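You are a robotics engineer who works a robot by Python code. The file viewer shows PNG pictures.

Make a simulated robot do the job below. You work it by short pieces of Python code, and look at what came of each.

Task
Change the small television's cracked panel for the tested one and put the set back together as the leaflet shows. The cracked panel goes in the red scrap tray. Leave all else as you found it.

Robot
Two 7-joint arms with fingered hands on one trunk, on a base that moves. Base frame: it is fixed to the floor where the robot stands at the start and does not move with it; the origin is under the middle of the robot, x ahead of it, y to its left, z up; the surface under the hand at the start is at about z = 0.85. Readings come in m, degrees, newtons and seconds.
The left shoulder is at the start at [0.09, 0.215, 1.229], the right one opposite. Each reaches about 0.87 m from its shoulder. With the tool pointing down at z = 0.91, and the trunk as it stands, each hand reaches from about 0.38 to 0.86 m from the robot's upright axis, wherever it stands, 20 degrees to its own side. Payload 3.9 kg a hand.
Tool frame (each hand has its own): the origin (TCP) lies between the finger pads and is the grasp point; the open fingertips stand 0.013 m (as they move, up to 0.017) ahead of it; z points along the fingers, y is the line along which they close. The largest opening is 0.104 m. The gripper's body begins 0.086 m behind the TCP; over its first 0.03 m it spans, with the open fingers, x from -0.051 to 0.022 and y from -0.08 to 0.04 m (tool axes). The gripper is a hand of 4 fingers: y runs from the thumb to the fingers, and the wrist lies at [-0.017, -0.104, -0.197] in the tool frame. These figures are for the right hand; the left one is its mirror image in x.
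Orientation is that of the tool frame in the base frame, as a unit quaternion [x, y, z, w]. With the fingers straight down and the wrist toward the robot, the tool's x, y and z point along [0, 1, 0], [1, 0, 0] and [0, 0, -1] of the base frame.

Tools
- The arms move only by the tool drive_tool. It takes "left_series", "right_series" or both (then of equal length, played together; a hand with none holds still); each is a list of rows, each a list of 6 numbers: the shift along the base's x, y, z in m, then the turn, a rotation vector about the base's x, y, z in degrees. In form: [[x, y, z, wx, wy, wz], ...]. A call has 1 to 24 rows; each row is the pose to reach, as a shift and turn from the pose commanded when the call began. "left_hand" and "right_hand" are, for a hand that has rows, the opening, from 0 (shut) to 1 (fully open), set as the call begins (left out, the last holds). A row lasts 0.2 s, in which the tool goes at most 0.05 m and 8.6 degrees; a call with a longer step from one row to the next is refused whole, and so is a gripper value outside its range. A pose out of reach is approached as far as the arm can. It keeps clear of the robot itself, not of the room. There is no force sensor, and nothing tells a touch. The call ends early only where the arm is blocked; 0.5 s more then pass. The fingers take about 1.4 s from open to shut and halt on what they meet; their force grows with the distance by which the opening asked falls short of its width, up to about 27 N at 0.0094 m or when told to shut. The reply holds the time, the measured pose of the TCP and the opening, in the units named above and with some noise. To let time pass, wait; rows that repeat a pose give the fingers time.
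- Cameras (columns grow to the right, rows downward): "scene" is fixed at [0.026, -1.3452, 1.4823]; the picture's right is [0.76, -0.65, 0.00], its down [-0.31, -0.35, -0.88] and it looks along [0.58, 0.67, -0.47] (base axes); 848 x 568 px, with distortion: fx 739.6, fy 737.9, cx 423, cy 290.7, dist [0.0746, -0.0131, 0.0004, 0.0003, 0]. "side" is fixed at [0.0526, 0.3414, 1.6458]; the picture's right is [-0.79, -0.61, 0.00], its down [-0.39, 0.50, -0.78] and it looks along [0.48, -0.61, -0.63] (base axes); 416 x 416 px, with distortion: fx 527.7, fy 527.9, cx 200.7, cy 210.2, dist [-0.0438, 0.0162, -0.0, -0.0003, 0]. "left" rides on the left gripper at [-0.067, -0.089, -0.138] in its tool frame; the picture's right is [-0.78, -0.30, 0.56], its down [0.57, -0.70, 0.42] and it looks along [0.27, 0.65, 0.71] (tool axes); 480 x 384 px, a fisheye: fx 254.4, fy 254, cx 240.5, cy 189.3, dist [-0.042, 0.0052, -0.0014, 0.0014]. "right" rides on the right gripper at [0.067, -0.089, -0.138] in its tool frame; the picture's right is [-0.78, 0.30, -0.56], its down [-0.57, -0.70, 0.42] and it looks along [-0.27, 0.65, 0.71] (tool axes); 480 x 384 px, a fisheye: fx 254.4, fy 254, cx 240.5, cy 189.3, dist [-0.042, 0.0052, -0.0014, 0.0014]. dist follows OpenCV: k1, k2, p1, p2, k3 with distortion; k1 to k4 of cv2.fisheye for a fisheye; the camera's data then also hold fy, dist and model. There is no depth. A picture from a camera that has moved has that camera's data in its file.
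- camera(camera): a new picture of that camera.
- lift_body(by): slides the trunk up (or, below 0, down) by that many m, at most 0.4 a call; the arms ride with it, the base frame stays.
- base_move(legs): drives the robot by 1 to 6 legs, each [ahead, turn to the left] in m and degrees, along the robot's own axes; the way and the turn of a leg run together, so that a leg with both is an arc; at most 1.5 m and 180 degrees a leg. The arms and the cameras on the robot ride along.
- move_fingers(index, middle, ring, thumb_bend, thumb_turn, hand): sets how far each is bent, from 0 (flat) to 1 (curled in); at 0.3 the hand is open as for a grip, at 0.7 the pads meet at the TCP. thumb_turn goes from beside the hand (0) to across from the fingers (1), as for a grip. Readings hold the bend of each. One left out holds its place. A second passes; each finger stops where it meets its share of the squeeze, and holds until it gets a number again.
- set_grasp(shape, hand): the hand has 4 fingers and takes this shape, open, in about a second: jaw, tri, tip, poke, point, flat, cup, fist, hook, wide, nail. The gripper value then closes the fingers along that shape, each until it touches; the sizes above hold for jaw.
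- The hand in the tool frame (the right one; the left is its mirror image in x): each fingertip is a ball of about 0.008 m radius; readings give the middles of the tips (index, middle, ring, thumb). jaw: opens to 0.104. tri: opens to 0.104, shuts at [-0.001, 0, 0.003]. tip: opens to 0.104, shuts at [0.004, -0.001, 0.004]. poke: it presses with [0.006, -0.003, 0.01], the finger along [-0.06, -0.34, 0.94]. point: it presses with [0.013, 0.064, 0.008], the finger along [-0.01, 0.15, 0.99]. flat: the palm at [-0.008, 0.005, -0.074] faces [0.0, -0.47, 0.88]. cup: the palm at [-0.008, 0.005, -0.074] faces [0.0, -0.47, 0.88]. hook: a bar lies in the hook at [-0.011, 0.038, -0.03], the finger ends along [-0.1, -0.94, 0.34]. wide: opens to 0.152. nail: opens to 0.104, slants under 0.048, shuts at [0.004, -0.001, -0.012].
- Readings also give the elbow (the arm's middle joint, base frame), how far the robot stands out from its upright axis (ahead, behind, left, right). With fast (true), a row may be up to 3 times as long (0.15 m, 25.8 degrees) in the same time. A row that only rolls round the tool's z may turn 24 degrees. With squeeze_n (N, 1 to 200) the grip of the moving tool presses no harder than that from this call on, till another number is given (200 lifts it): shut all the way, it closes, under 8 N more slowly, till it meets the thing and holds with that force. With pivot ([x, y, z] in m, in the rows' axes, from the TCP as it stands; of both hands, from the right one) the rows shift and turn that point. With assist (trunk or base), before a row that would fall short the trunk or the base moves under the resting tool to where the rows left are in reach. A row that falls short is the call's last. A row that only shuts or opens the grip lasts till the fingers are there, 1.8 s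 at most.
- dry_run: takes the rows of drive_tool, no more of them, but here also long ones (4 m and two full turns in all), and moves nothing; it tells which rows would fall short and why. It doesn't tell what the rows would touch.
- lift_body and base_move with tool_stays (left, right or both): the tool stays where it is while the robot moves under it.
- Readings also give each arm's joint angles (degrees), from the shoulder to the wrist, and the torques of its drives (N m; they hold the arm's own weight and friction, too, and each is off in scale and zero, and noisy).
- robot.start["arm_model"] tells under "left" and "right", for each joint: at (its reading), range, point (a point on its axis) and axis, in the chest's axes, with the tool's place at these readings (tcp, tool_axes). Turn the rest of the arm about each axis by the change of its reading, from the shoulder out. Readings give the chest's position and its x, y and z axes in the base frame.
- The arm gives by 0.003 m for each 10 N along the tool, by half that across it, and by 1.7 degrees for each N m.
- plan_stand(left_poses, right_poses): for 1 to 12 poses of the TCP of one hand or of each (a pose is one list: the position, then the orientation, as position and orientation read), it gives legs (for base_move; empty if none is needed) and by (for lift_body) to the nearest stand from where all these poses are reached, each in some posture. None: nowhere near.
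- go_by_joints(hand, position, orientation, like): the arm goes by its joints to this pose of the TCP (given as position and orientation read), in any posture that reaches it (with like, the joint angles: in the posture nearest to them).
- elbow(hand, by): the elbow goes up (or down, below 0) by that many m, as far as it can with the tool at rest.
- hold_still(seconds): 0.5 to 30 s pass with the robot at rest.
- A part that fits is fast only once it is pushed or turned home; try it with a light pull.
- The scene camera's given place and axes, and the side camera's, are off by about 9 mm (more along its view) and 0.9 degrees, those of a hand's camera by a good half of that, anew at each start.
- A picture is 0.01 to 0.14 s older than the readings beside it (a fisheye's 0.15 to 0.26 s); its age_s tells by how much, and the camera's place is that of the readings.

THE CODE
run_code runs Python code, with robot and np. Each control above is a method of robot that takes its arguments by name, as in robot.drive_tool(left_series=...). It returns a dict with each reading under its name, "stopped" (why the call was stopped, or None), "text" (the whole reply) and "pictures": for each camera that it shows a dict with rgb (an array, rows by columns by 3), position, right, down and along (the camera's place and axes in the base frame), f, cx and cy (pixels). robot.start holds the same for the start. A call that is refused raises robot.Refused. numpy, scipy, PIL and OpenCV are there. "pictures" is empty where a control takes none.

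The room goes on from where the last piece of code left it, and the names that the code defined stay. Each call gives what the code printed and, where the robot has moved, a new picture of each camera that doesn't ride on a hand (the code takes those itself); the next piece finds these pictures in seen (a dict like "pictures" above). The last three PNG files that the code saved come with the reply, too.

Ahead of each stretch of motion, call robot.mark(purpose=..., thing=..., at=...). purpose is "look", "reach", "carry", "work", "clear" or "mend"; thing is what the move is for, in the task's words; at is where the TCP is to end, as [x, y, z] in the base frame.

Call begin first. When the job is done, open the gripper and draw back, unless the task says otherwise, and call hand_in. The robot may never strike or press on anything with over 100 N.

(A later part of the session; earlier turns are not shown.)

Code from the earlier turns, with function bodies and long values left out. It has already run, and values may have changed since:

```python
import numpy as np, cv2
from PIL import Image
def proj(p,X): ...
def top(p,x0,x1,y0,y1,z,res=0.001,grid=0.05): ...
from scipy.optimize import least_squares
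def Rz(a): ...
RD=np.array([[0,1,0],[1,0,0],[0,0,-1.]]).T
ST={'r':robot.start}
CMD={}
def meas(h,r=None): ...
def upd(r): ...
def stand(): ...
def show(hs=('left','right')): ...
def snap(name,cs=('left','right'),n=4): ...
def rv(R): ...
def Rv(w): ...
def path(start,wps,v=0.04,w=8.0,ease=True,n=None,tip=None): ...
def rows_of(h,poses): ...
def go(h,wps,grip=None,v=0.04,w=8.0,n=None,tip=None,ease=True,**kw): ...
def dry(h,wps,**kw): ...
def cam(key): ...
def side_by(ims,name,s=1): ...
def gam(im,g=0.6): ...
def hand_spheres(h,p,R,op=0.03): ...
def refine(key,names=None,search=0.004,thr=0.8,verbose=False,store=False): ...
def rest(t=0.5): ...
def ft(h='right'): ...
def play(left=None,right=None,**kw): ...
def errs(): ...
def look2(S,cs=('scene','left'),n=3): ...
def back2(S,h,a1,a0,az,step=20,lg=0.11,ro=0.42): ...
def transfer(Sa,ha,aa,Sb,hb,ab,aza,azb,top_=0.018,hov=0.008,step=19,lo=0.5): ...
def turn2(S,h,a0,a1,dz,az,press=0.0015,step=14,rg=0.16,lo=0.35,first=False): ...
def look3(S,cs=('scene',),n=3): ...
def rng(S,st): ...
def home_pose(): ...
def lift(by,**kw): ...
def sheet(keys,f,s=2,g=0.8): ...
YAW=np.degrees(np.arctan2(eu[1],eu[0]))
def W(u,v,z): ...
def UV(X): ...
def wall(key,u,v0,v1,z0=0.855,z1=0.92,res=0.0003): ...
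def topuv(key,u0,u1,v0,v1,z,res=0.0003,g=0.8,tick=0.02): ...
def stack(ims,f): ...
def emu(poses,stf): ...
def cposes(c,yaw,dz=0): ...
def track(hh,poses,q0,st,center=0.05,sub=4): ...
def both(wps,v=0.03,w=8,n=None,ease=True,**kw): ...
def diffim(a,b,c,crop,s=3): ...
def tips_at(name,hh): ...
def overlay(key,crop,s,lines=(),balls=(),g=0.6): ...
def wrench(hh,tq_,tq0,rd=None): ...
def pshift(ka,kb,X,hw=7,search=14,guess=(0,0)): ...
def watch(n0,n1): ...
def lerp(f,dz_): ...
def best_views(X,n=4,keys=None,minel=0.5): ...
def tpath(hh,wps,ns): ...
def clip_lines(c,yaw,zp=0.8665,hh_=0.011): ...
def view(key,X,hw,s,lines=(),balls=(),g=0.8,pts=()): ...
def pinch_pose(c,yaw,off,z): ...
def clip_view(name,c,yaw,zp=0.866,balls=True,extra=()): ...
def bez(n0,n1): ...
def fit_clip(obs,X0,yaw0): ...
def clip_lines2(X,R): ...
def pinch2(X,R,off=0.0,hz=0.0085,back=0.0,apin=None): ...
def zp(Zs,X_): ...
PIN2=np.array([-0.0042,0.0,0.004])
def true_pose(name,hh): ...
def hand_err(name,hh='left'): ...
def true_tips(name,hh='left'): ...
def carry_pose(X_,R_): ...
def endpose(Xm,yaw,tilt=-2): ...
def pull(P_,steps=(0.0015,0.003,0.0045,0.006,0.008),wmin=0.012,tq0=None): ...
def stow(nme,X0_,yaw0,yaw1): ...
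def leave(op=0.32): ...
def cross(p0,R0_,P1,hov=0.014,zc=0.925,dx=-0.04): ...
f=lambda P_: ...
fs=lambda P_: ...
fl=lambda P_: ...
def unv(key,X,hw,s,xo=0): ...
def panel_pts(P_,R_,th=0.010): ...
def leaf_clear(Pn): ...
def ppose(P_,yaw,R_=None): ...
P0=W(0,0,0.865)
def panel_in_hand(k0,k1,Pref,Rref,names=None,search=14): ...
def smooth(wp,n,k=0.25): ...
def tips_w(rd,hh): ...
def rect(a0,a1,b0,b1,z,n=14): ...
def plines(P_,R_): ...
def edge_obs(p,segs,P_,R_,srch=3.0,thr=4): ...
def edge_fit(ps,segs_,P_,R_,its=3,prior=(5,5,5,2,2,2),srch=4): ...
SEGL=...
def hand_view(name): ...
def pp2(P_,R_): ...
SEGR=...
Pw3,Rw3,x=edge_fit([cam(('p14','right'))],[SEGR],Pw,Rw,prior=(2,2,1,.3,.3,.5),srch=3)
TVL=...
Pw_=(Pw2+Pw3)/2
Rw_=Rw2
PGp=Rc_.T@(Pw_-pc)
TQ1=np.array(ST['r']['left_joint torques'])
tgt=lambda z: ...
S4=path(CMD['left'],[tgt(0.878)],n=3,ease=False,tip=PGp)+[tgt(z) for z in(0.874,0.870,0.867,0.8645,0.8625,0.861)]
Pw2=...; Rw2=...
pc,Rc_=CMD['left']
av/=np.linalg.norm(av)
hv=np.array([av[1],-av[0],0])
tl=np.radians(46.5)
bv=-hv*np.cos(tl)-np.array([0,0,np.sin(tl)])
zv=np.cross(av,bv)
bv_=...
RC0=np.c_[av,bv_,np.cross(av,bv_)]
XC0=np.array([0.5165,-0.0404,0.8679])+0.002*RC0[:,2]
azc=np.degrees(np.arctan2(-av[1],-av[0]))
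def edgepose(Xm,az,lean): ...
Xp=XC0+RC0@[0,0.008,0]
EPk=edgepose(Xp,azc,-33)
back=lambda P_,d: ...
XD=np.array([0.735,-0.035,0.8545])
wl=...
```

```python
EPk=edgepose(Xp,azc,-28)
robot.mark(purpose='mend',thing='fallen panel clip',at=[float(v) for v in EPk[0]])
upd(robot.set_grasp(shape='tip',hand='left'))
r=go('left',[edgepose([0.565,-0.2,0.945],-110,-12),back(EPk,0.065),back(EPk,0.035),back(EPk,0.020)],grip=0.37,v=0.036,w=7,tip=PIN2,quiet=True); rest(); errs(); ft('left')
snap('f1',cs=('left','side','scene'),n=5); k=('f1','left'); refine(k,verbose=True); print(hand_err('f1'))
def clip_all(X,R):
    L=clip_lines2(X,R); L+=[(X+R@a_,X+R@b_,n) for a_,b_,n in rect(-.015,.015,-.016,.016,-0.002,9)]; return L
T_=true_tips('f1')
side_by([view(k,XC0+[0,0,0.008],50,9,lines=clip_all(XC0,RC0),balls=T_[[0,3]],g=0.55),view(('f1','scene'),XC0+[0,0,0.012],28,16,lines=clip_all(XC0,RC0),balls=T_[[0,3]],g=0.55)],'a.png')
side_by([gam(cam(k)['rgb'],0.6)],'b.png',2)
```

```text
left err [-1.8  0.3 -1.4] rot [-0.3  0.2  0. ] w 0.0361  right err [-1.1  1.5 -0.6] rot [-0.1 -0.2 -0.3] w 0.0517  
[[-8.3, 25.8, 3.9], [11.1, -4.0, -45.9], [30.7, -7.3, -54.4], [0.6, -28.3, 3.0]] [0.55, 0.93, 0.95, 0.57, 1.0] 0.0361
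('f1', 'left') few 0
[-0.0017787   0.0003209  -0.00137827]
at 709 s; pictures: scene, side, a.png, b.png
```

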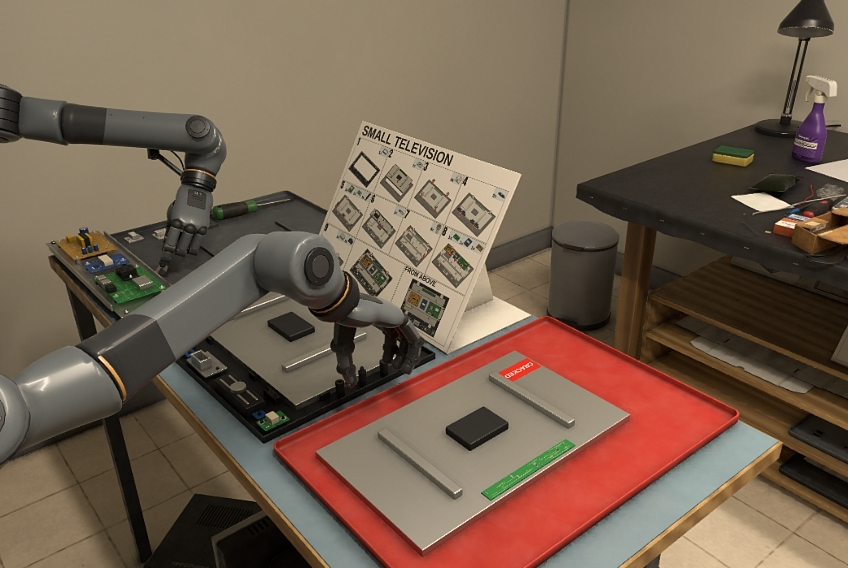

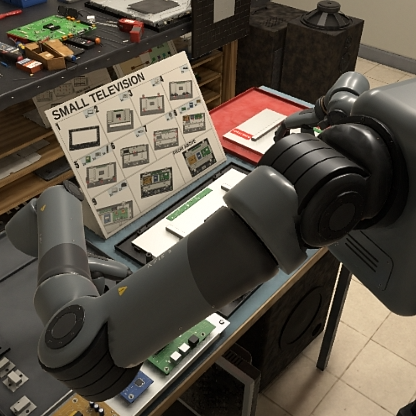

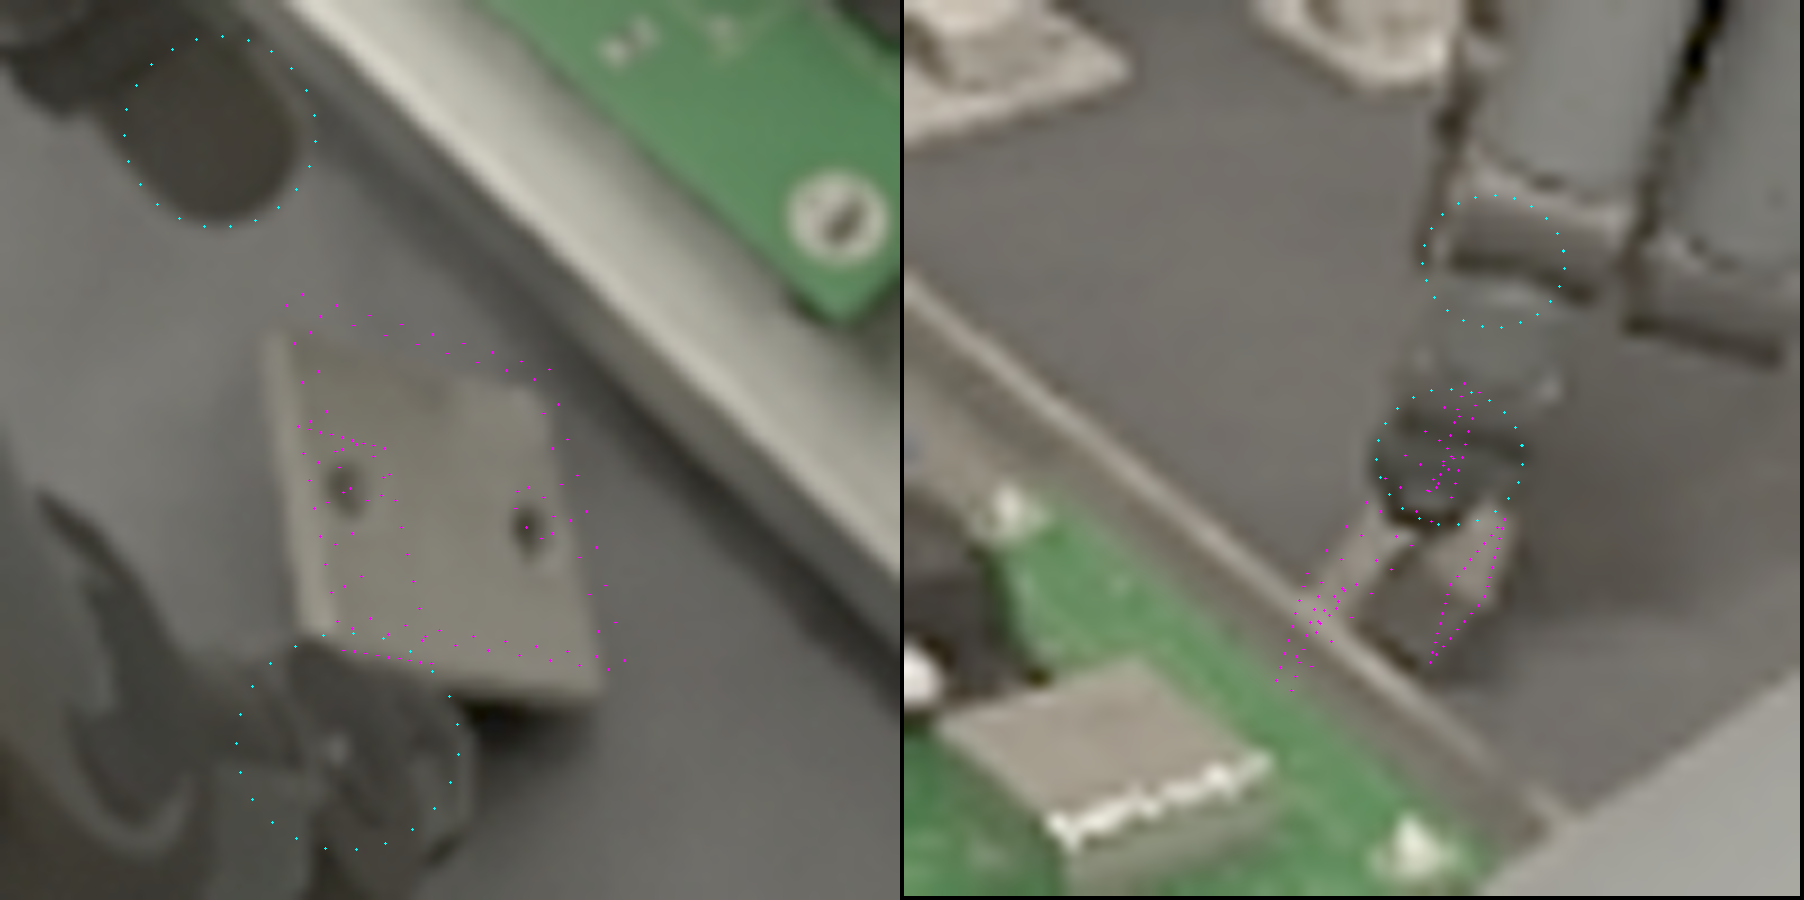

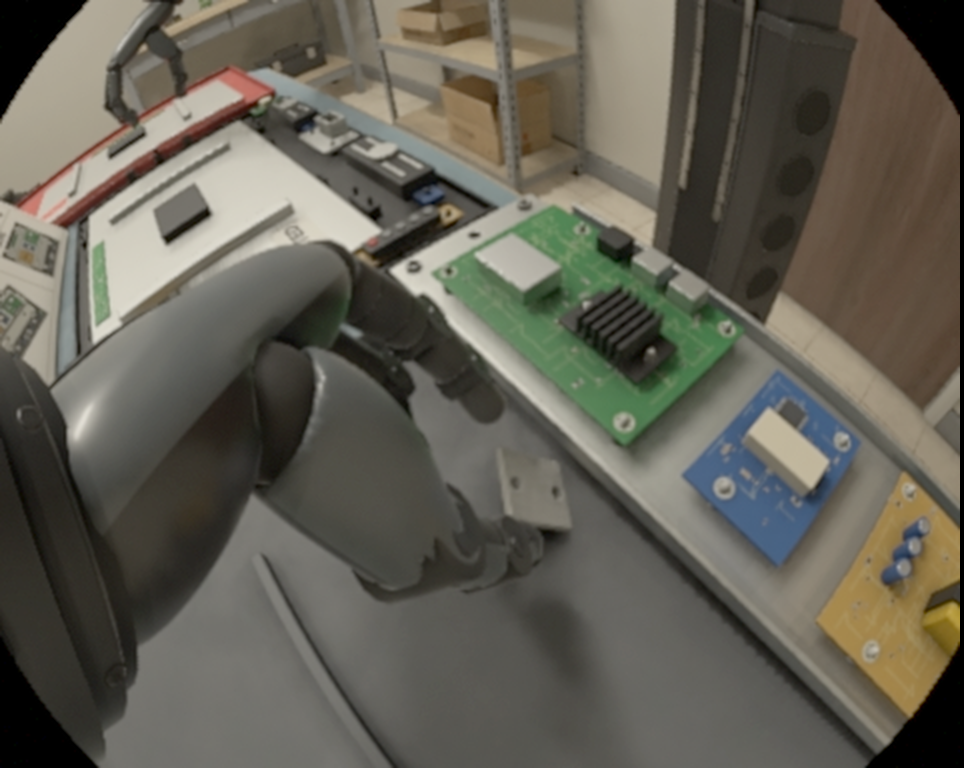

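```python
def fit_pts(obs,X0,R0,prior=(3,3,3,3,3,3)):
    def f(x):
        R=Rv(x[3:])@R0; o=[]
        for U,pts,w_ in obs:
            p,uv=U([q for _,q in pts]); o+=list(((proj(p,np.array([X0+x[:3]*1e-3+R@np.array(m) for m,_ in pts]))-uv)/0.4*w_).ravel())
        return np.r_[o,x/np.array(prior)]
    s=least_squares(f,np.zeros(6),loss='soft_l1'); print('shift',np.round(s.x[:3],1),'rot',np.round(s.x[3:],1),'rms px',round(float(np.sqrt(np.mean(s.fun[:-6]**2))*0.4),2))
    return X0+s.x[:3]*1e-3,Rv(s.x[3:])@R0
U=unv(k,XC0+[0,0,0.008],50,9)
Xf,Rf=fit_pts([(U,[((-.015,.016,-.002),(288,335)),((.015,.016,-.002),(335,640)),((.015,-.016,-.002),(603,690)),((-.015,-.016,-.002),(543,392)),((0,.011,-.002),(345,490)),((0,-.011,-.002),(527,530)),((-.015,.016,0),(262,343)),((.015,.016,0),(303,637))],1)],XC0,RC0,prior=(2,2,1,2,2,3))
print(np.round(RC0.T@(Xf-XC0)*1e3,1), np.degrees(np.arctan2(-Rf[1,0],-Rf[0,0])))
pm,Rm=meas('left'); e=pm-CMD['left'][0]; T_=true_tips('f1'); mid=T_[[0,3]].mean(0)
d_now=T_[0]-T_[3]; print('pinch dir',np.degrees(np.arctan2(d_now[1],d_now[0])),np.round(Rf.T@d_now*1e3,1),'mid',np.round(Rf.T@(mid-Xf)*1e3,1))
```

```text
shift [ 2.6 -0.2 -2. ] rot [ 3.   1.6 -1.9] rms px 0.8
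[1.2 0.2 3.1] -123.29172507724566
pinch dir -120.74940731344167 [-54.8   2.1   1.3] mid [  0.5  25.  -10. ]
at 709 s; pictures: none, as the robot has not moved
```

```python
pc,Rc_=CMD['left']; midT=Rc_.T@(mid-e-pc)
goal=Xf+Rf@np.array([0.0005,0.008,-0.0005])-e
Rg=Rz(-2)@Rc_; EG=(goal-Rg@midT,Rg)
r=play(left=path(CMD['left'],[back(EG,0.008),EG],n=4,ease=False),quiet=True); errs()
TQL=np.array(ST['r']['left_joint torques'])
snap('f2',cs=('left','scene'),n=3)
r=play(left=[EG],lh=0.15,squeeze_n=6,quiet=True); rest(); errs(); ft('left')
snap('f3',cs=('left','scene'),n=4)
side_by([view((n_,'left'),XC0+[0,0,0.004],45,7,g=0.55) for n_ in('f2','f3')]+[view(('f3','scene'),XC0+[0,0,0.008],22,14,g=0.55)],'a.png')
```

```text
left err [-1.5  0.4  0. ] rot [-0.3  0.2  0.2] w 0.0361  right err [-1.2  1.5 -0.6] rot [-0.1 -0.2 -0.3] w 0.0517  
left err [-1.5  0.2  0. ] rot [-0.3  0.2  0.2] w 0.0239  right err [-1.2  1.5 -0.6] rot [-0.1 -0.2 -0.3] w 0.0517  
[[-8.4, 18.2, 3.6], [10.5, -2.4, -53.7], [30.1, -7.2, -61.4], [1.2, -21.9, 3.4]] [0.61, 0.98, 1.0, 0.61, 1.0] 0.0239
at 712 s; pictures: scene, side, a.png
```

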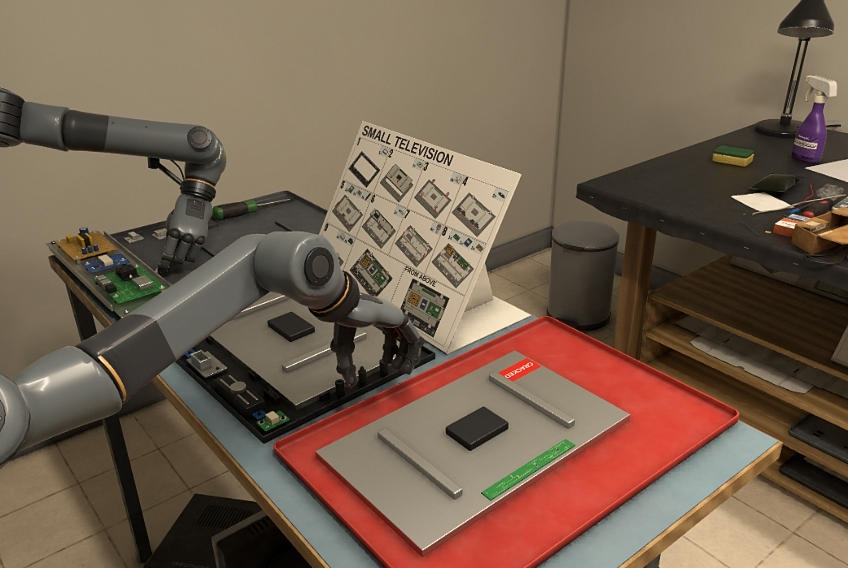

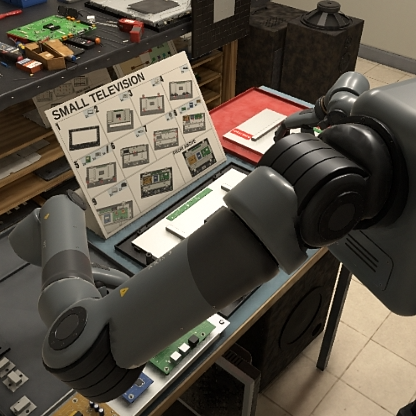

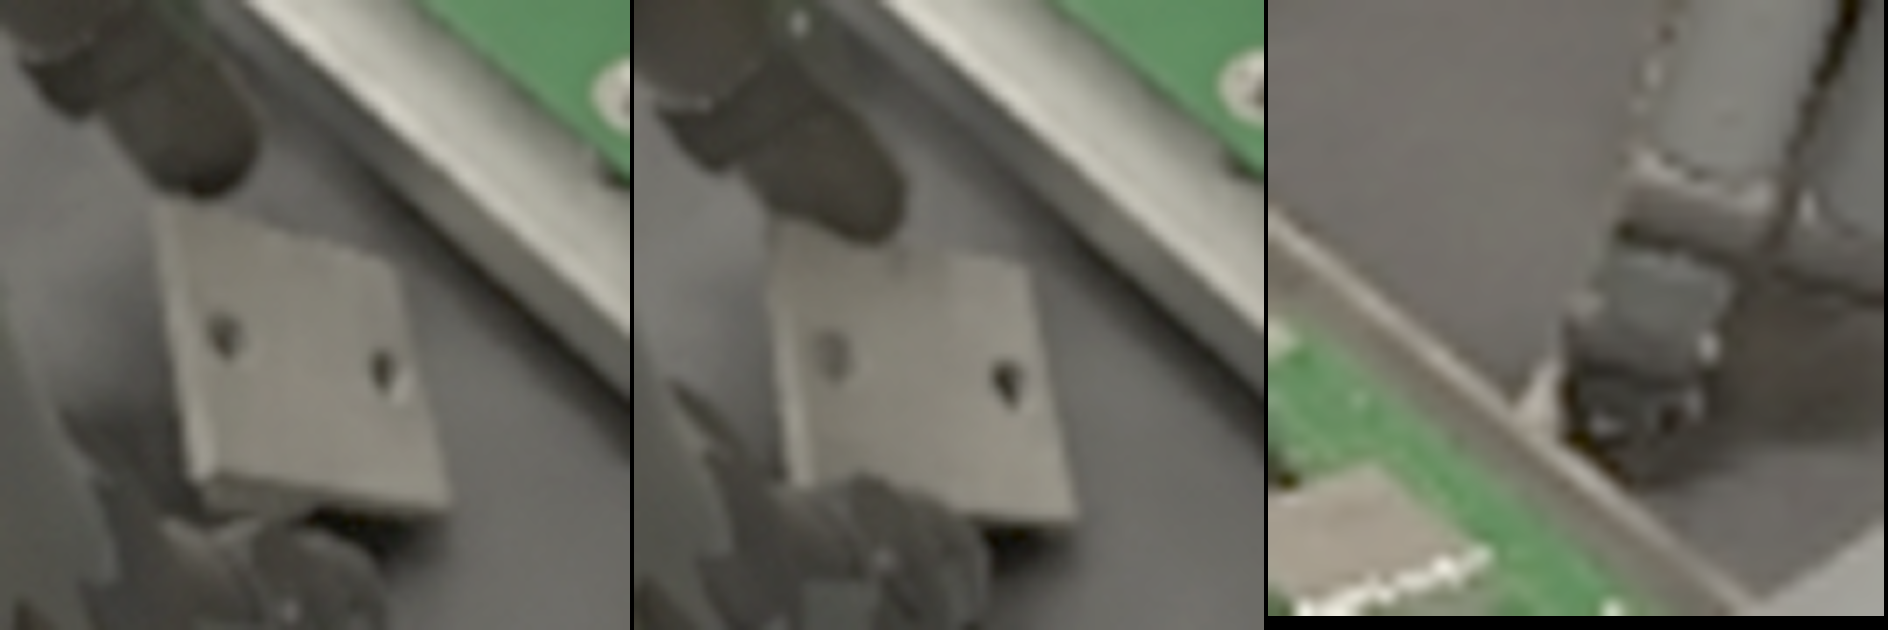

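```python
cX=XC0+[0,0,0.004]
U2=unv(('f2','left'),cX,45,7); U3=unv(('f3','left'),cX,45,7,634)
X2,R2=fit_pts([(U2,[((-.015,.016,-.002),(178,207)),((.015,.016,-.002),(213,468)),((.015,-.016,-.002),(450,500)),((-.015,-.016,-.002),(395,265)),((0,.011,-.002),(226,337)),((0,-.011,-.002),(384,370)),((-.015,.016,0),(153,215)),((.015,.016,0),(192,478))],1)],Xf,Rf,prior=(3,3,3,4,4,4))
print(np.round((true_tips('f2')[[0,3]]-X2)@R2*1e3,1))
X3,R3=fit_pts([(U3,[((.015,-.016,-.002),(1076,515)),((-.015,-.016,-.002),(1028,268)),((0,.011,-.002),(833,355)),((0,-.011,-.002),(1008,382)),((-.015,.016,0),(766,225))],1)],X2,R2,prior=(3,3,3,8,8,8))
print(np.round((true_tips('f3')[[0,3]]-X3)@R3*1e3,1))
side_by([view(('f2','left'),cX,36,12,g=0.45,lines=clip_all(X2,R2),balls=true_tips('f2')[[0,3]]),view(('f3','left'),cX,36,12,g=0.45,lines=clip_all(X3,R3),balls=true_tips('f3')[[0,3]])],'a.png')
side_by([view((n_,'scene'),cX+[0,0,0.004],18,16,g=0.45,**kw) for n_,kw in(('p16',{}),('f2',{}),('f3',dict(lines=clip_all(XC0+[0.001,-0.001,0],RC0))))],'b.png')
```

```text
shift [-0.7 -1.9 -5.3] rot [-0.2  2.3 -0.4] rms px 0.56
[[-24.8  12.4  -5.3]
 [ 30.   12.   -6.6]]
shift [2.3 0.9 2.3] rot [ 3.3  5.1 -2.5] rms px 0.26
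[[-19.5   9.5  -6.4]
 [ 21.8   8.7  -5.6]]
at 712 s; pictures: a.png, b.png
```

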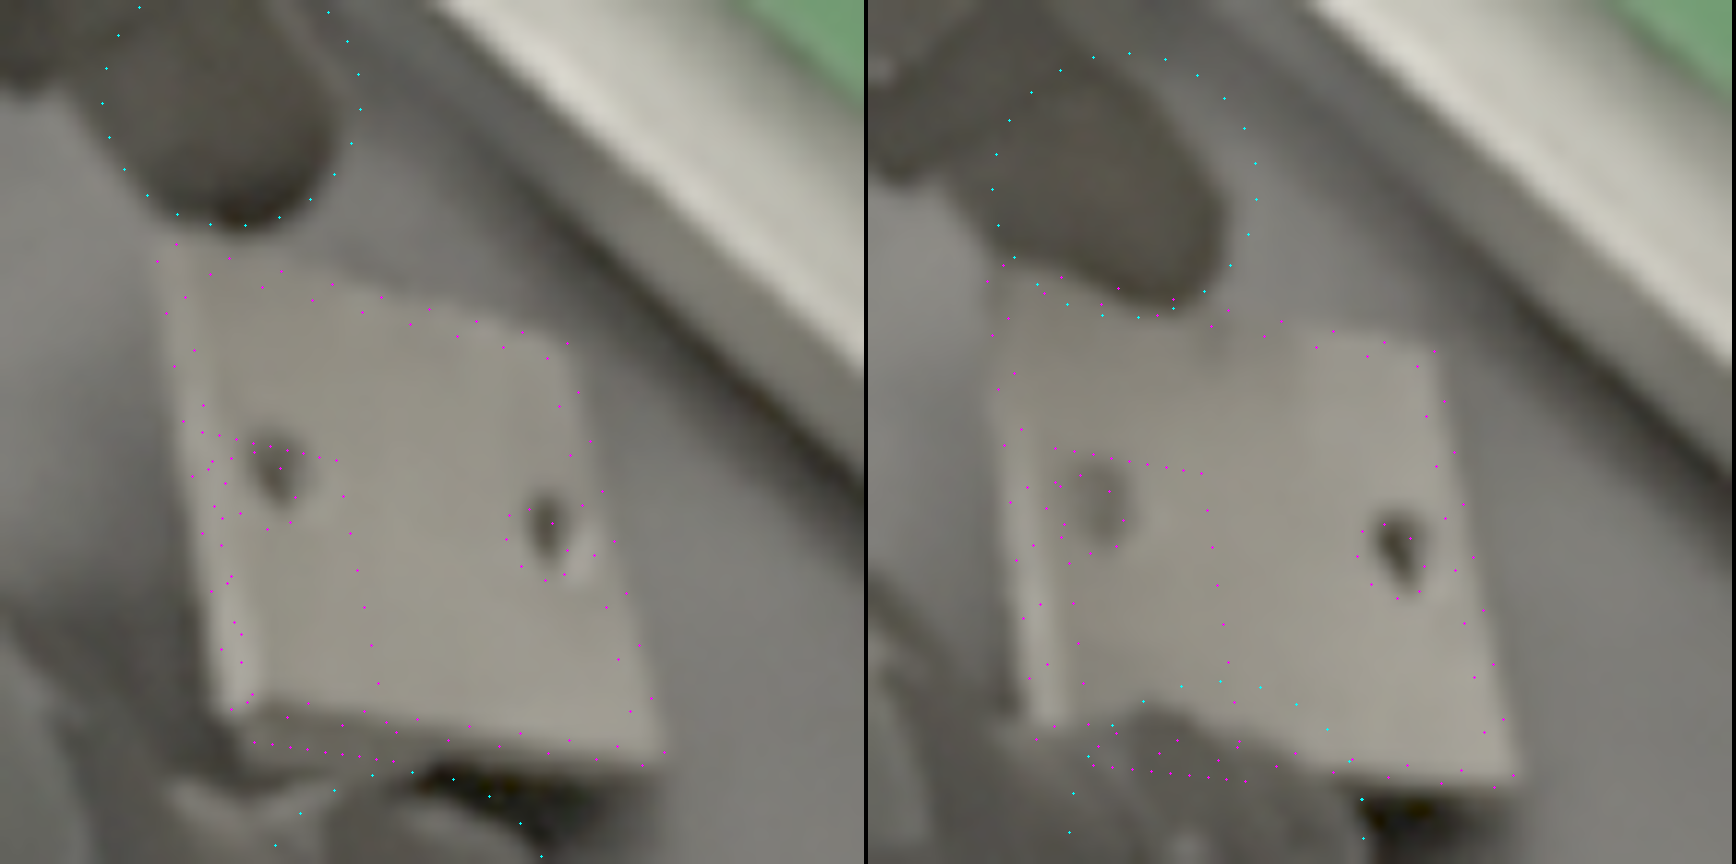

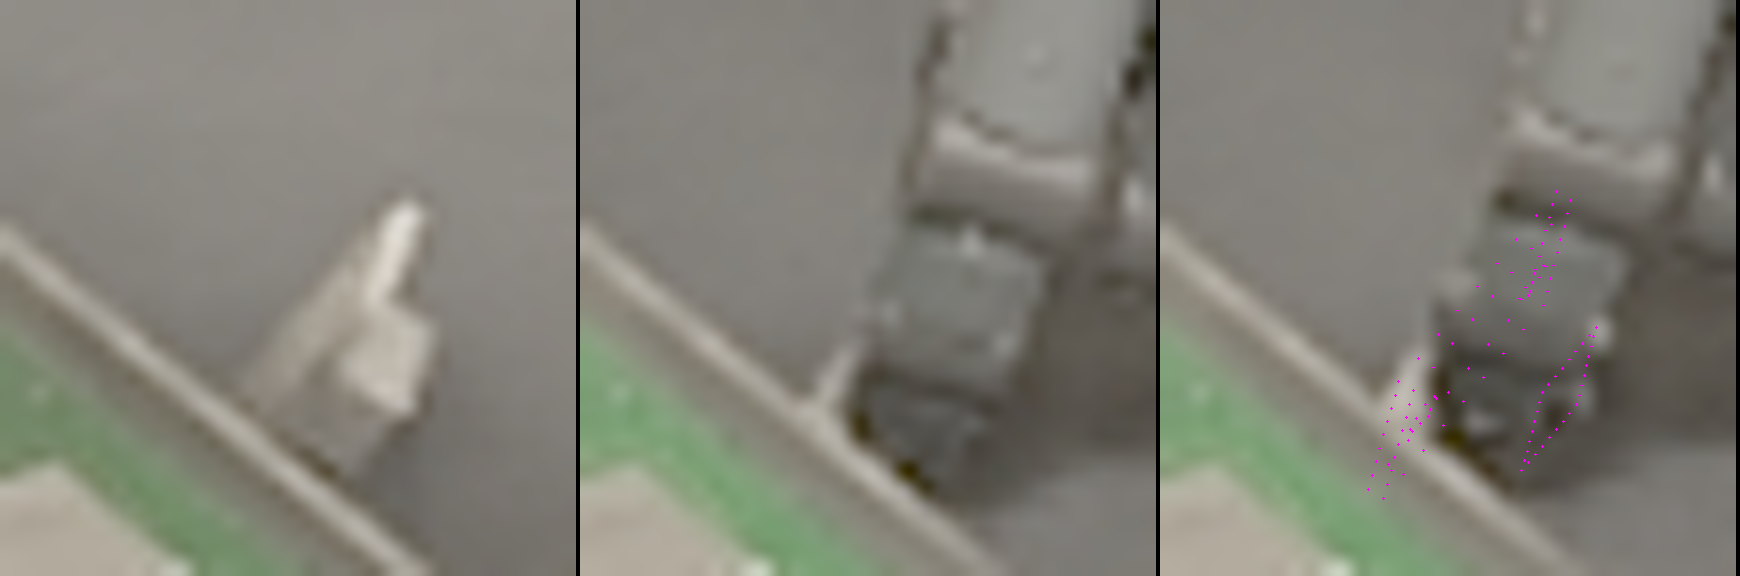

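```python
EG2=(EG[0]+RC0@np.array([0,-0.0045,0.0068]),EG[1])
r=play(left=[EG],lh=0.35,quiet=True)
r=play(left=path(CMD['left'],[EG2],n=2,ease=False),quiet=True); errs(); print(wrench('left',ST['r']['left_joint torques'],TQL))
snap('f4',cs=('left','scene'),n=3)
r=play(left=[EG2],lh=0.10,squeeze_n=6,quiet=True); rest(); errs(); ft('left')
snap('f5',cs=('left','scene'),n=4)
side_by([view((n_,'left'),XC0+[0,0,0.002],42,8,g=0.5) for n_ in('f4','f5')]+[view(('f5','scene'),XC0+[0,0,0.006],20,14,g=0.5)],'a.png')
```

```text
left err [ 0.   0.8 -0. ] rot [-0.3  0.2  0.2] w 0.0341  right err [-1.5  1.4 -0.4] rot [-0.1 -0.2 -0.3] w 0.0517  
[ 0.5 -0.4 -1.9]
left err [1.1 0.8 0.3] rot [-0.1  0.   0.4] w 0.0182  right err [-1.3  1.7 -0.4] rot [-0.1 -0.2 -0.3] w 0.0517  
[[-8.1, 15.2, 3.9], [10.8, -3.9, -51.8], [29.9, -7.5, -59.7], [0.1, -20.9, 2.6]] [0.64, 0.97, 0.99, 0.62, 1.0] 0.0182
at 716 s; pictures: scene, side, a.png
```

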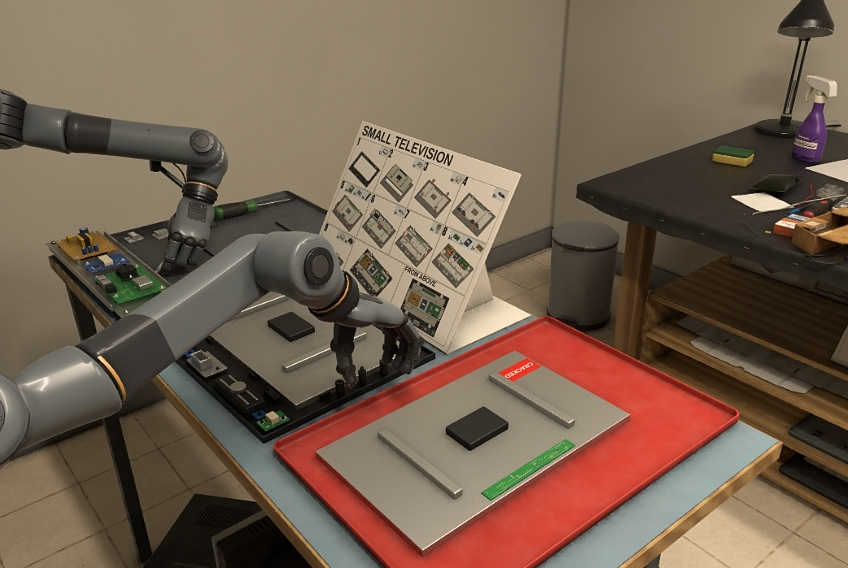

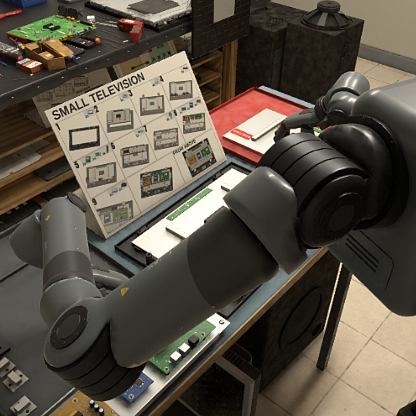

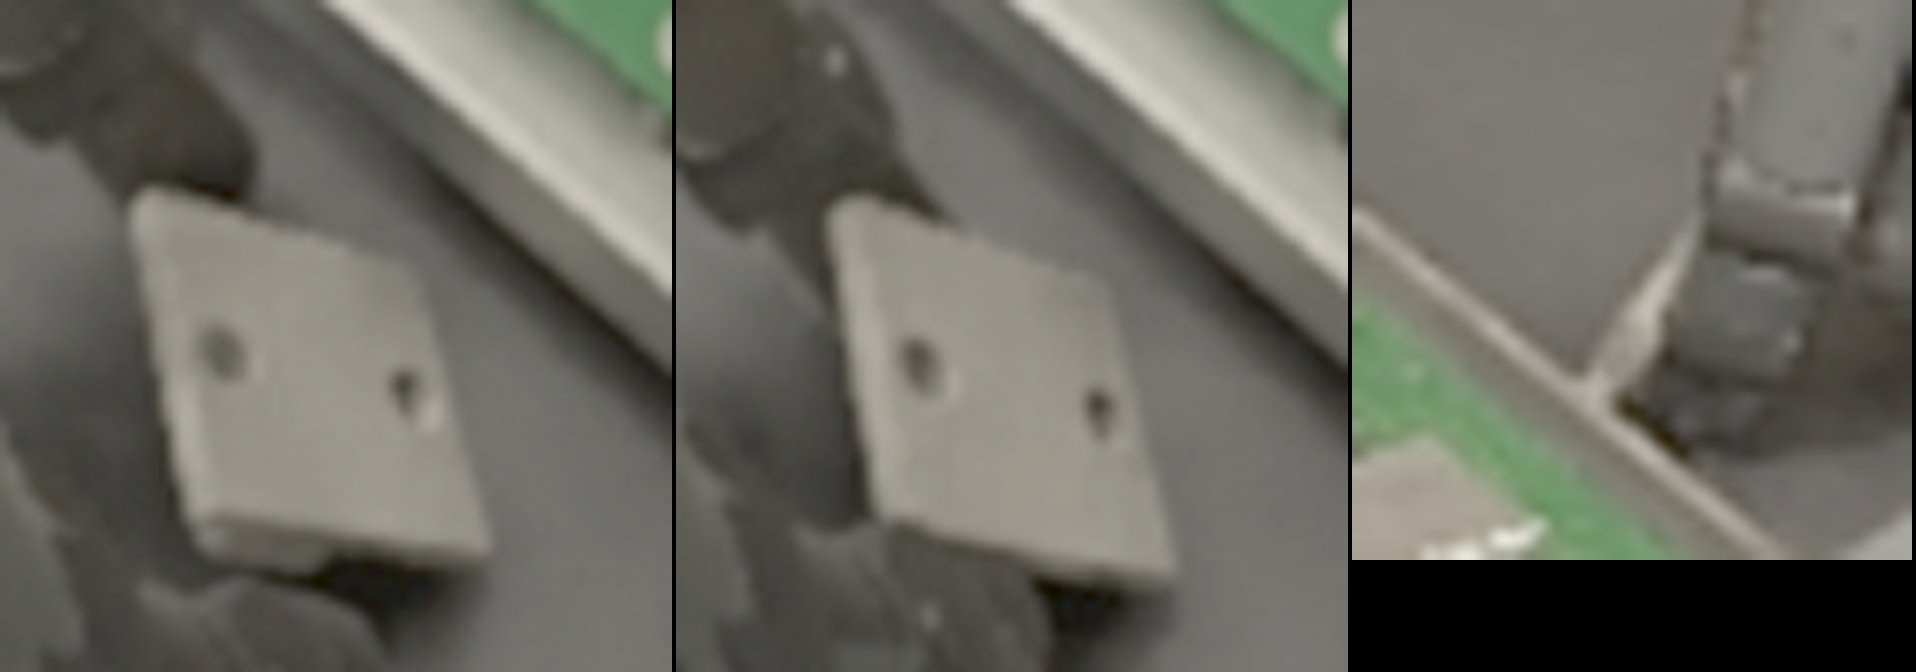

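```python
U5=unv(('f5','left'),XC0+[0,0,0.002],42,8,676)
X5,R5=fit_pts([(U5,[((-.015,.0155,-.002),(862,195)),((.015,-.0155,-.002),(1178,572)),((-.015,-.0155,-.002),(1112,290)),((0,.011,-.002),(920,368)),((0,-.011,-.002),(1100,410)),((-.015,.0155,0),(828,205)),((.015,.0155,0),(878,518))],1)],XC0+[0.002,0,0],RC0,prior=(1.5,1.5,0.5,5,5,5))
T_=true_tips('f5')[[0,3]]; print(np.round((T_-X5)@R5*1e3,1),'tilt',np.degrees(np.arccos(R5[2,2])))
pm,Rm=meas('left'); cl_R=Rm.T@R5; midT=np.array(ST['r']['left_fingertips'])[[0,3]].mean(0); cl_p=Rm.T@(X5-pm)
ET=cl_p+cl_R@np.array([0,-0.016,-0.002])
pc,Rc_=CMD['left']; RDn=edgepose([0,0,0],-95,50)[1]
ax_=RDn@cl_R[:,0]; RDn=Rv(np.degrees(np.cross(ax_,[ax_[0],ax_[1],0])))@RDn
print('plate tilt at the end',np.degrees(np.arccos((RDn@cl_R)[2,2])),RDn@cl_R[:,0])
XD=np.array([0.735,-0.035,0.8545]); dn=lambda z:(XD+[0,0,z]-RDn@ET,RDn)
d_=rv(RDn@Rc_.T); m0=pc+Rc_@midT; m1=dn(0.02)[0]+RDn@midT
mid_=lambda f,z:(np.array([*(m0[:2]*(1-f)+m1[:2]*f),z])-(Rv(f*d_)@Rc_)@midT,Rv(f*d_)@Rc_)
robot.mark(purpose='mend',thing='fallen panel clip, turn it upright',at=[float(v) for v in dn(0)[0]])
r=play(left=[(pc+np.array([0.3,-0.15,1])*z,Rc_) for z in(0.003,0.009,0.018,0.026)],quiet=True); ft('left')
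if r['left_width']>0.014:
    wl=[mid_(0.25,0.905),mid_(0.7,0.905),dn(0.022),dn(0.008)]
    rr=robot.dry_run(left_series=rows_of('left',wl)); print(rr['text'][:40])
    r=go('left',wl,v=0.025,w=6,tip=midT,quiet=True); rest(); errs(); ft('left'); show(('left',))
    snap('f6',cs=('left','scene','side'),n=4); refine(('f6','left'),verbose=True)
    pt,Rt=true_pose('f6','left'); X6=pt+Rt@cl_p; R6=Rt@cl_R; print(pt+Rt@ET)
    side_by([view(('f6','left'),X6,42,8,g=0.5,lines=clip_all(X6,R6)),view(('f6','scene'),X6,24,14,g=0.5,lines=clip_all(X6,R6))],'a.png')
```

```text
shift [ 2.3  2.3 -0.1] rot [ 4.5  0.5 -3.6] rms px 0.7
[[-17.4   5.7   6.8]
 [ 19.5   4.8   8.6]] tilt 136.20852457363287
plate tilt at the end 58.189134365824756 [3.38539659e-02 9.99426788e-01 7.22505582e-05]
[[-7.8, 15.5, 5.2], [10.2, -2.8, -53.8], [30.3, -5.8, -60.9], [0.6, -19.9, 2.9]] [0.63, 0.98, 1.0, 0.62, 1.0] 0.018
every row is in reach
left fingertips at
left err [-0.1  0.8  0.9] rot [-0.1 -0.   0. ] w 0.0192  right err [-1.2  1.5 -0.6] rot [-0.1 -0.2 -0.3] w 0.0517  
[[-7.8, 15.5, 5.2], [10.3, -3.1, -52.1], [30.0, -6.5, -59.9], [-0.8, -20.1, 2.7]] [0.63, 0.97, 0.99, 0.61, 1.0] 0.0192
left [ 0.7322 -0.0349  0.8922] w 0.0192 q [-19.3, 35.2, 18.0, 100.6, 91.7, -42.7, -114.5]  err mm [-0.1  0.8  0.9] deg [-0.08 -0.01  0.03]
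t 720.9 stand [  0.0795  -0.2589 -24.6891   1.3016]
('f6', 'left') 5 [ 0.2 -0.8  0. ] [0.06 0.   0.02] med 0.08
[ 0.73517788 -0.03497442  0.86335491]
at 721 s; pictures: scene, side, a.png
```

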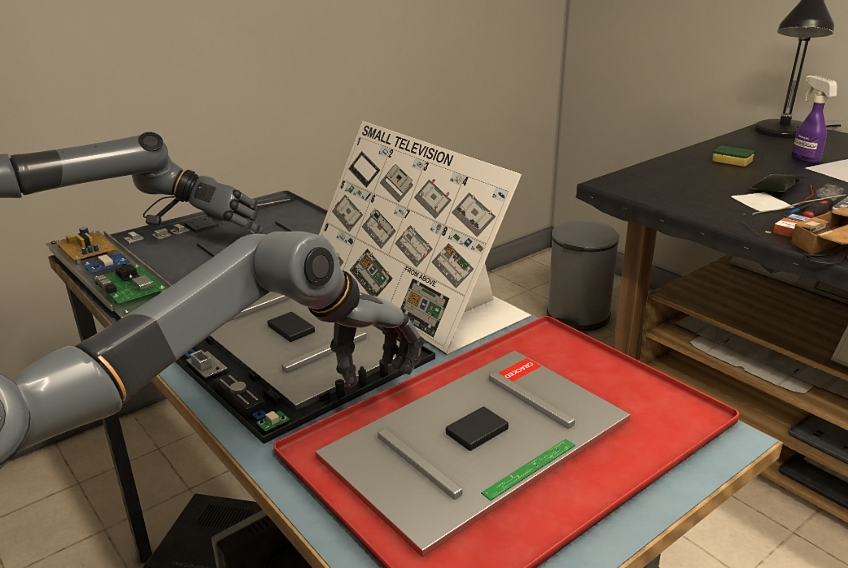

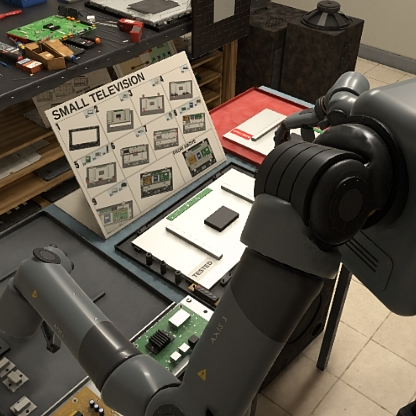

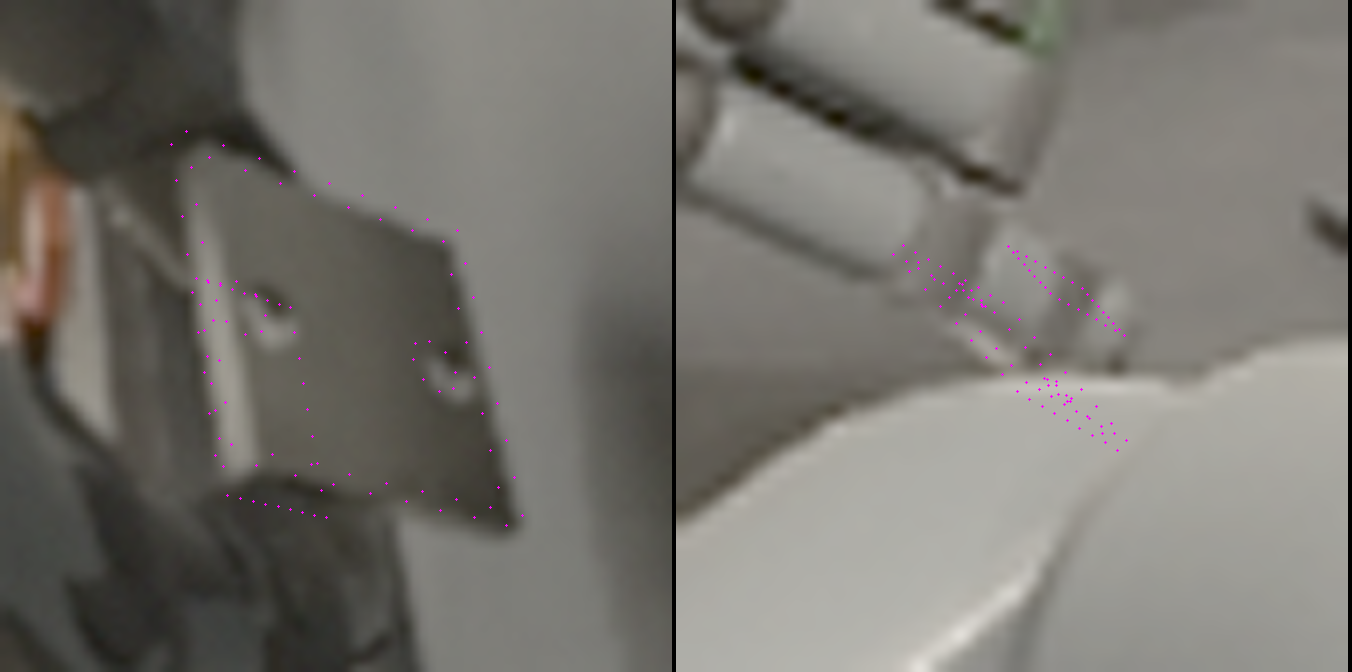

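```python
pt,Rt=true_pose('f6','left'); pc,Rc_=CMD['left']; er=pt-pc
E0=pt+Rt@ET; M0=pt+Rt@midT; v0=M0-E0; axc=Rt@cl_R[:,0]; v0p=v0-(v0@axc)*axc
E1=np.array([E0[0],E0[1],0.8545-0.0008])
sg=1 if np.cross(axc,v0p)[0]<0 else -1
arc=lambda t:(E1+Rv(sg*t*axc)@v0-er-Rc_@midT,Rc_)
print([np.round(arc(t)[0]+er+Rc_@midT,4).tolist() for t in(0,12,24,36,46)])
TQL=np.array(ST['r']['left_joint torques'])
r=play(left=[(pc+[0,0,-0.005],Rc_),arc(0),arc(8),arc(18),arc(28),arc(38),arc(46)],quiet=True); errs(); ft('left'); print(wrench('left',ST['r']['left_joint torques'],TQL))
snap('f7',cs=('left','scene'),n=3)
side_by([view(('f7','left'),X6+[-0.008,0,-0.015],48,8,g=0.5),view(('f7','scene'),X6+[-0.008,0,-0.01],24,14,g=0.5)],'a.png')
```

```text
[[0.7322, -0.0338, 0.8769], [0.7275, -0.0337, 0.8757], [0.7231, -0.0335, 0.8736], [0.7192, -0.0334, 0.8707], [0.7165, -0.0333, 0.8676]]
left err [ 1.3  0.6 -0.6] rot [-0.1 -0.   0. ] w 0.0190  right err [-1.2  1.6 -0.5] rot [-0.1 -0.2 -0.3] w 0.0517  
[[-7.8, 15.5, 5.2], [10.3, -3.1, -52.1], [30.0, -6.5, -59.9], [0.2, -20.1, 2.5]] [0.63, 0.97, 0.99, 0.61, 1.0] 0.019
[-1.8 -0.6 -0.6]
at 723 s; pictures: scene, side, a.png
```

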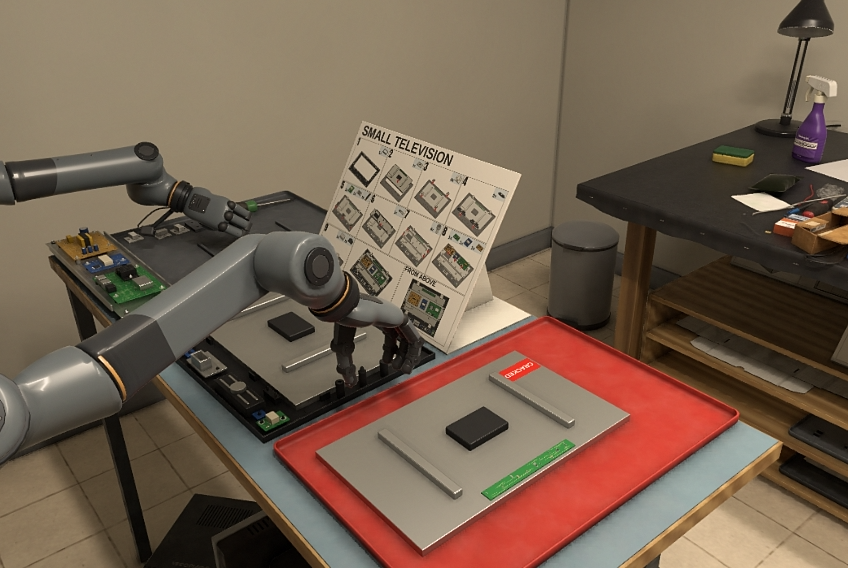

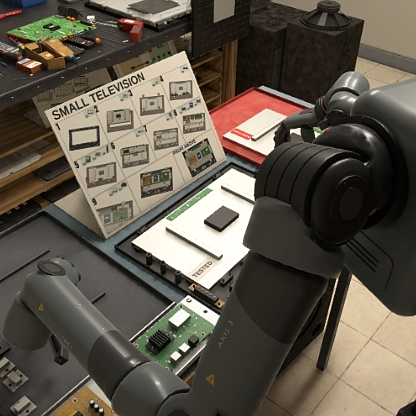

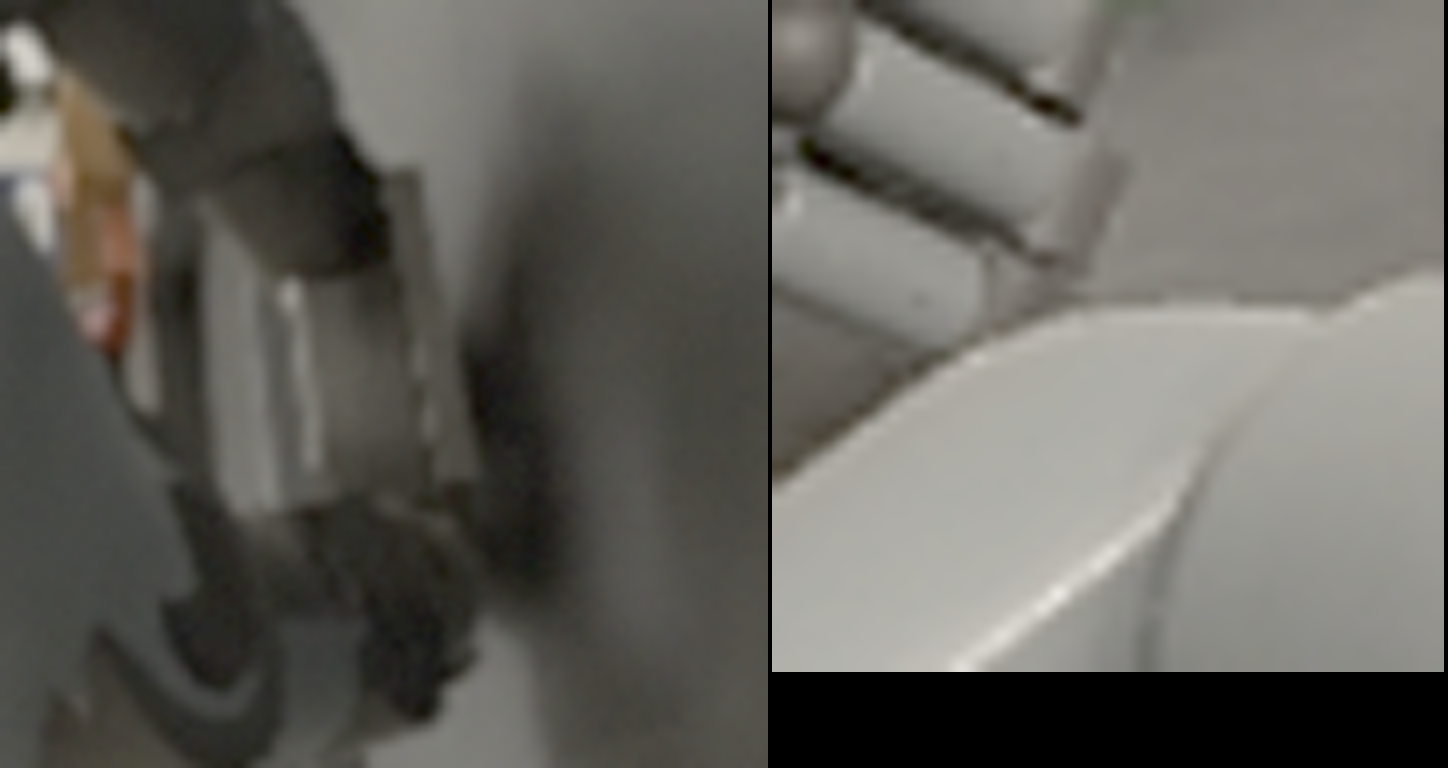

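```python
pc,Rc_=CMD['left']
robot.mark(purpose='mend',thing='fallen panel clip, let it settle upright',at=[0.72,-0.034,0.885])
r=play(left=[(pc+[0,0,-0.0015],Rc_)],lh=0.32,quiet=True)
XA=np.array([0.7195,-0.034,0.8565])
robot.mark(purpose='reach',thing='panel clip',at=[float(v) for v in endpose(XA+[0,0,0.0075],-92)[0]])
r=go('left',[(pc+[0,0,0.008],Rc_),endpose(XA+[0,0,0.030],-92)],v=0.02,w=7.5,tip=PIN2,quiet=True); rest(); errs(); ft('left'); show(('left',))
snap('f8',cs=('left','scene','side'),n=4); k=('f8','left'); refine(k,verbose=True); print(hand_err('f8'))
side_by([view(k,XA+[0,0,0.006],40,10,g=0.55,lines=clip_lines(XA,88,0.8565),balls=true_tips('f8')[[0,3]]),gam(cam(k)['rgb'],0.6).repeat(2,0).repeat(2,1)],'a.png')
```

```text
left err [ 1.5 -0.8 -2.3] rot [-0.3 -0.1 -0.2] w 0.0319  right err [-1.2  1.5 -0.6] rot [-0.1 -0.2 -0.3] w 0.0517  
[[-9.7, 24.3, 4.0], [11.1, -3.2, -46.7], [30.3, -6.8, -54.3], [0.0, -25.9, 2.8]] [0.57, 0.93, 0.95, 0.57, 1.0] 0.0319
left [ 0.7252 -0.034   0.8882] w 0.0319 q [4.1, 55.0, 1.6, 80.3, 91.1, -74.0, -69.5]  err mm [ 1.5 -0.8 -2.3] deg [-0.29 -0.14 -0.16]
t 726.1 stand [  0.0798  -0.2599 -24.6891   1.3009]
('f8', 'left') 11 [-0.5 -0.6 -0.7] [ 0.13 -0.16 -0.04] med 0.12
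[ 0.00136211 -0.00112297 -0.00292516]
at 726 s; pictures: scene, side, a.png
```

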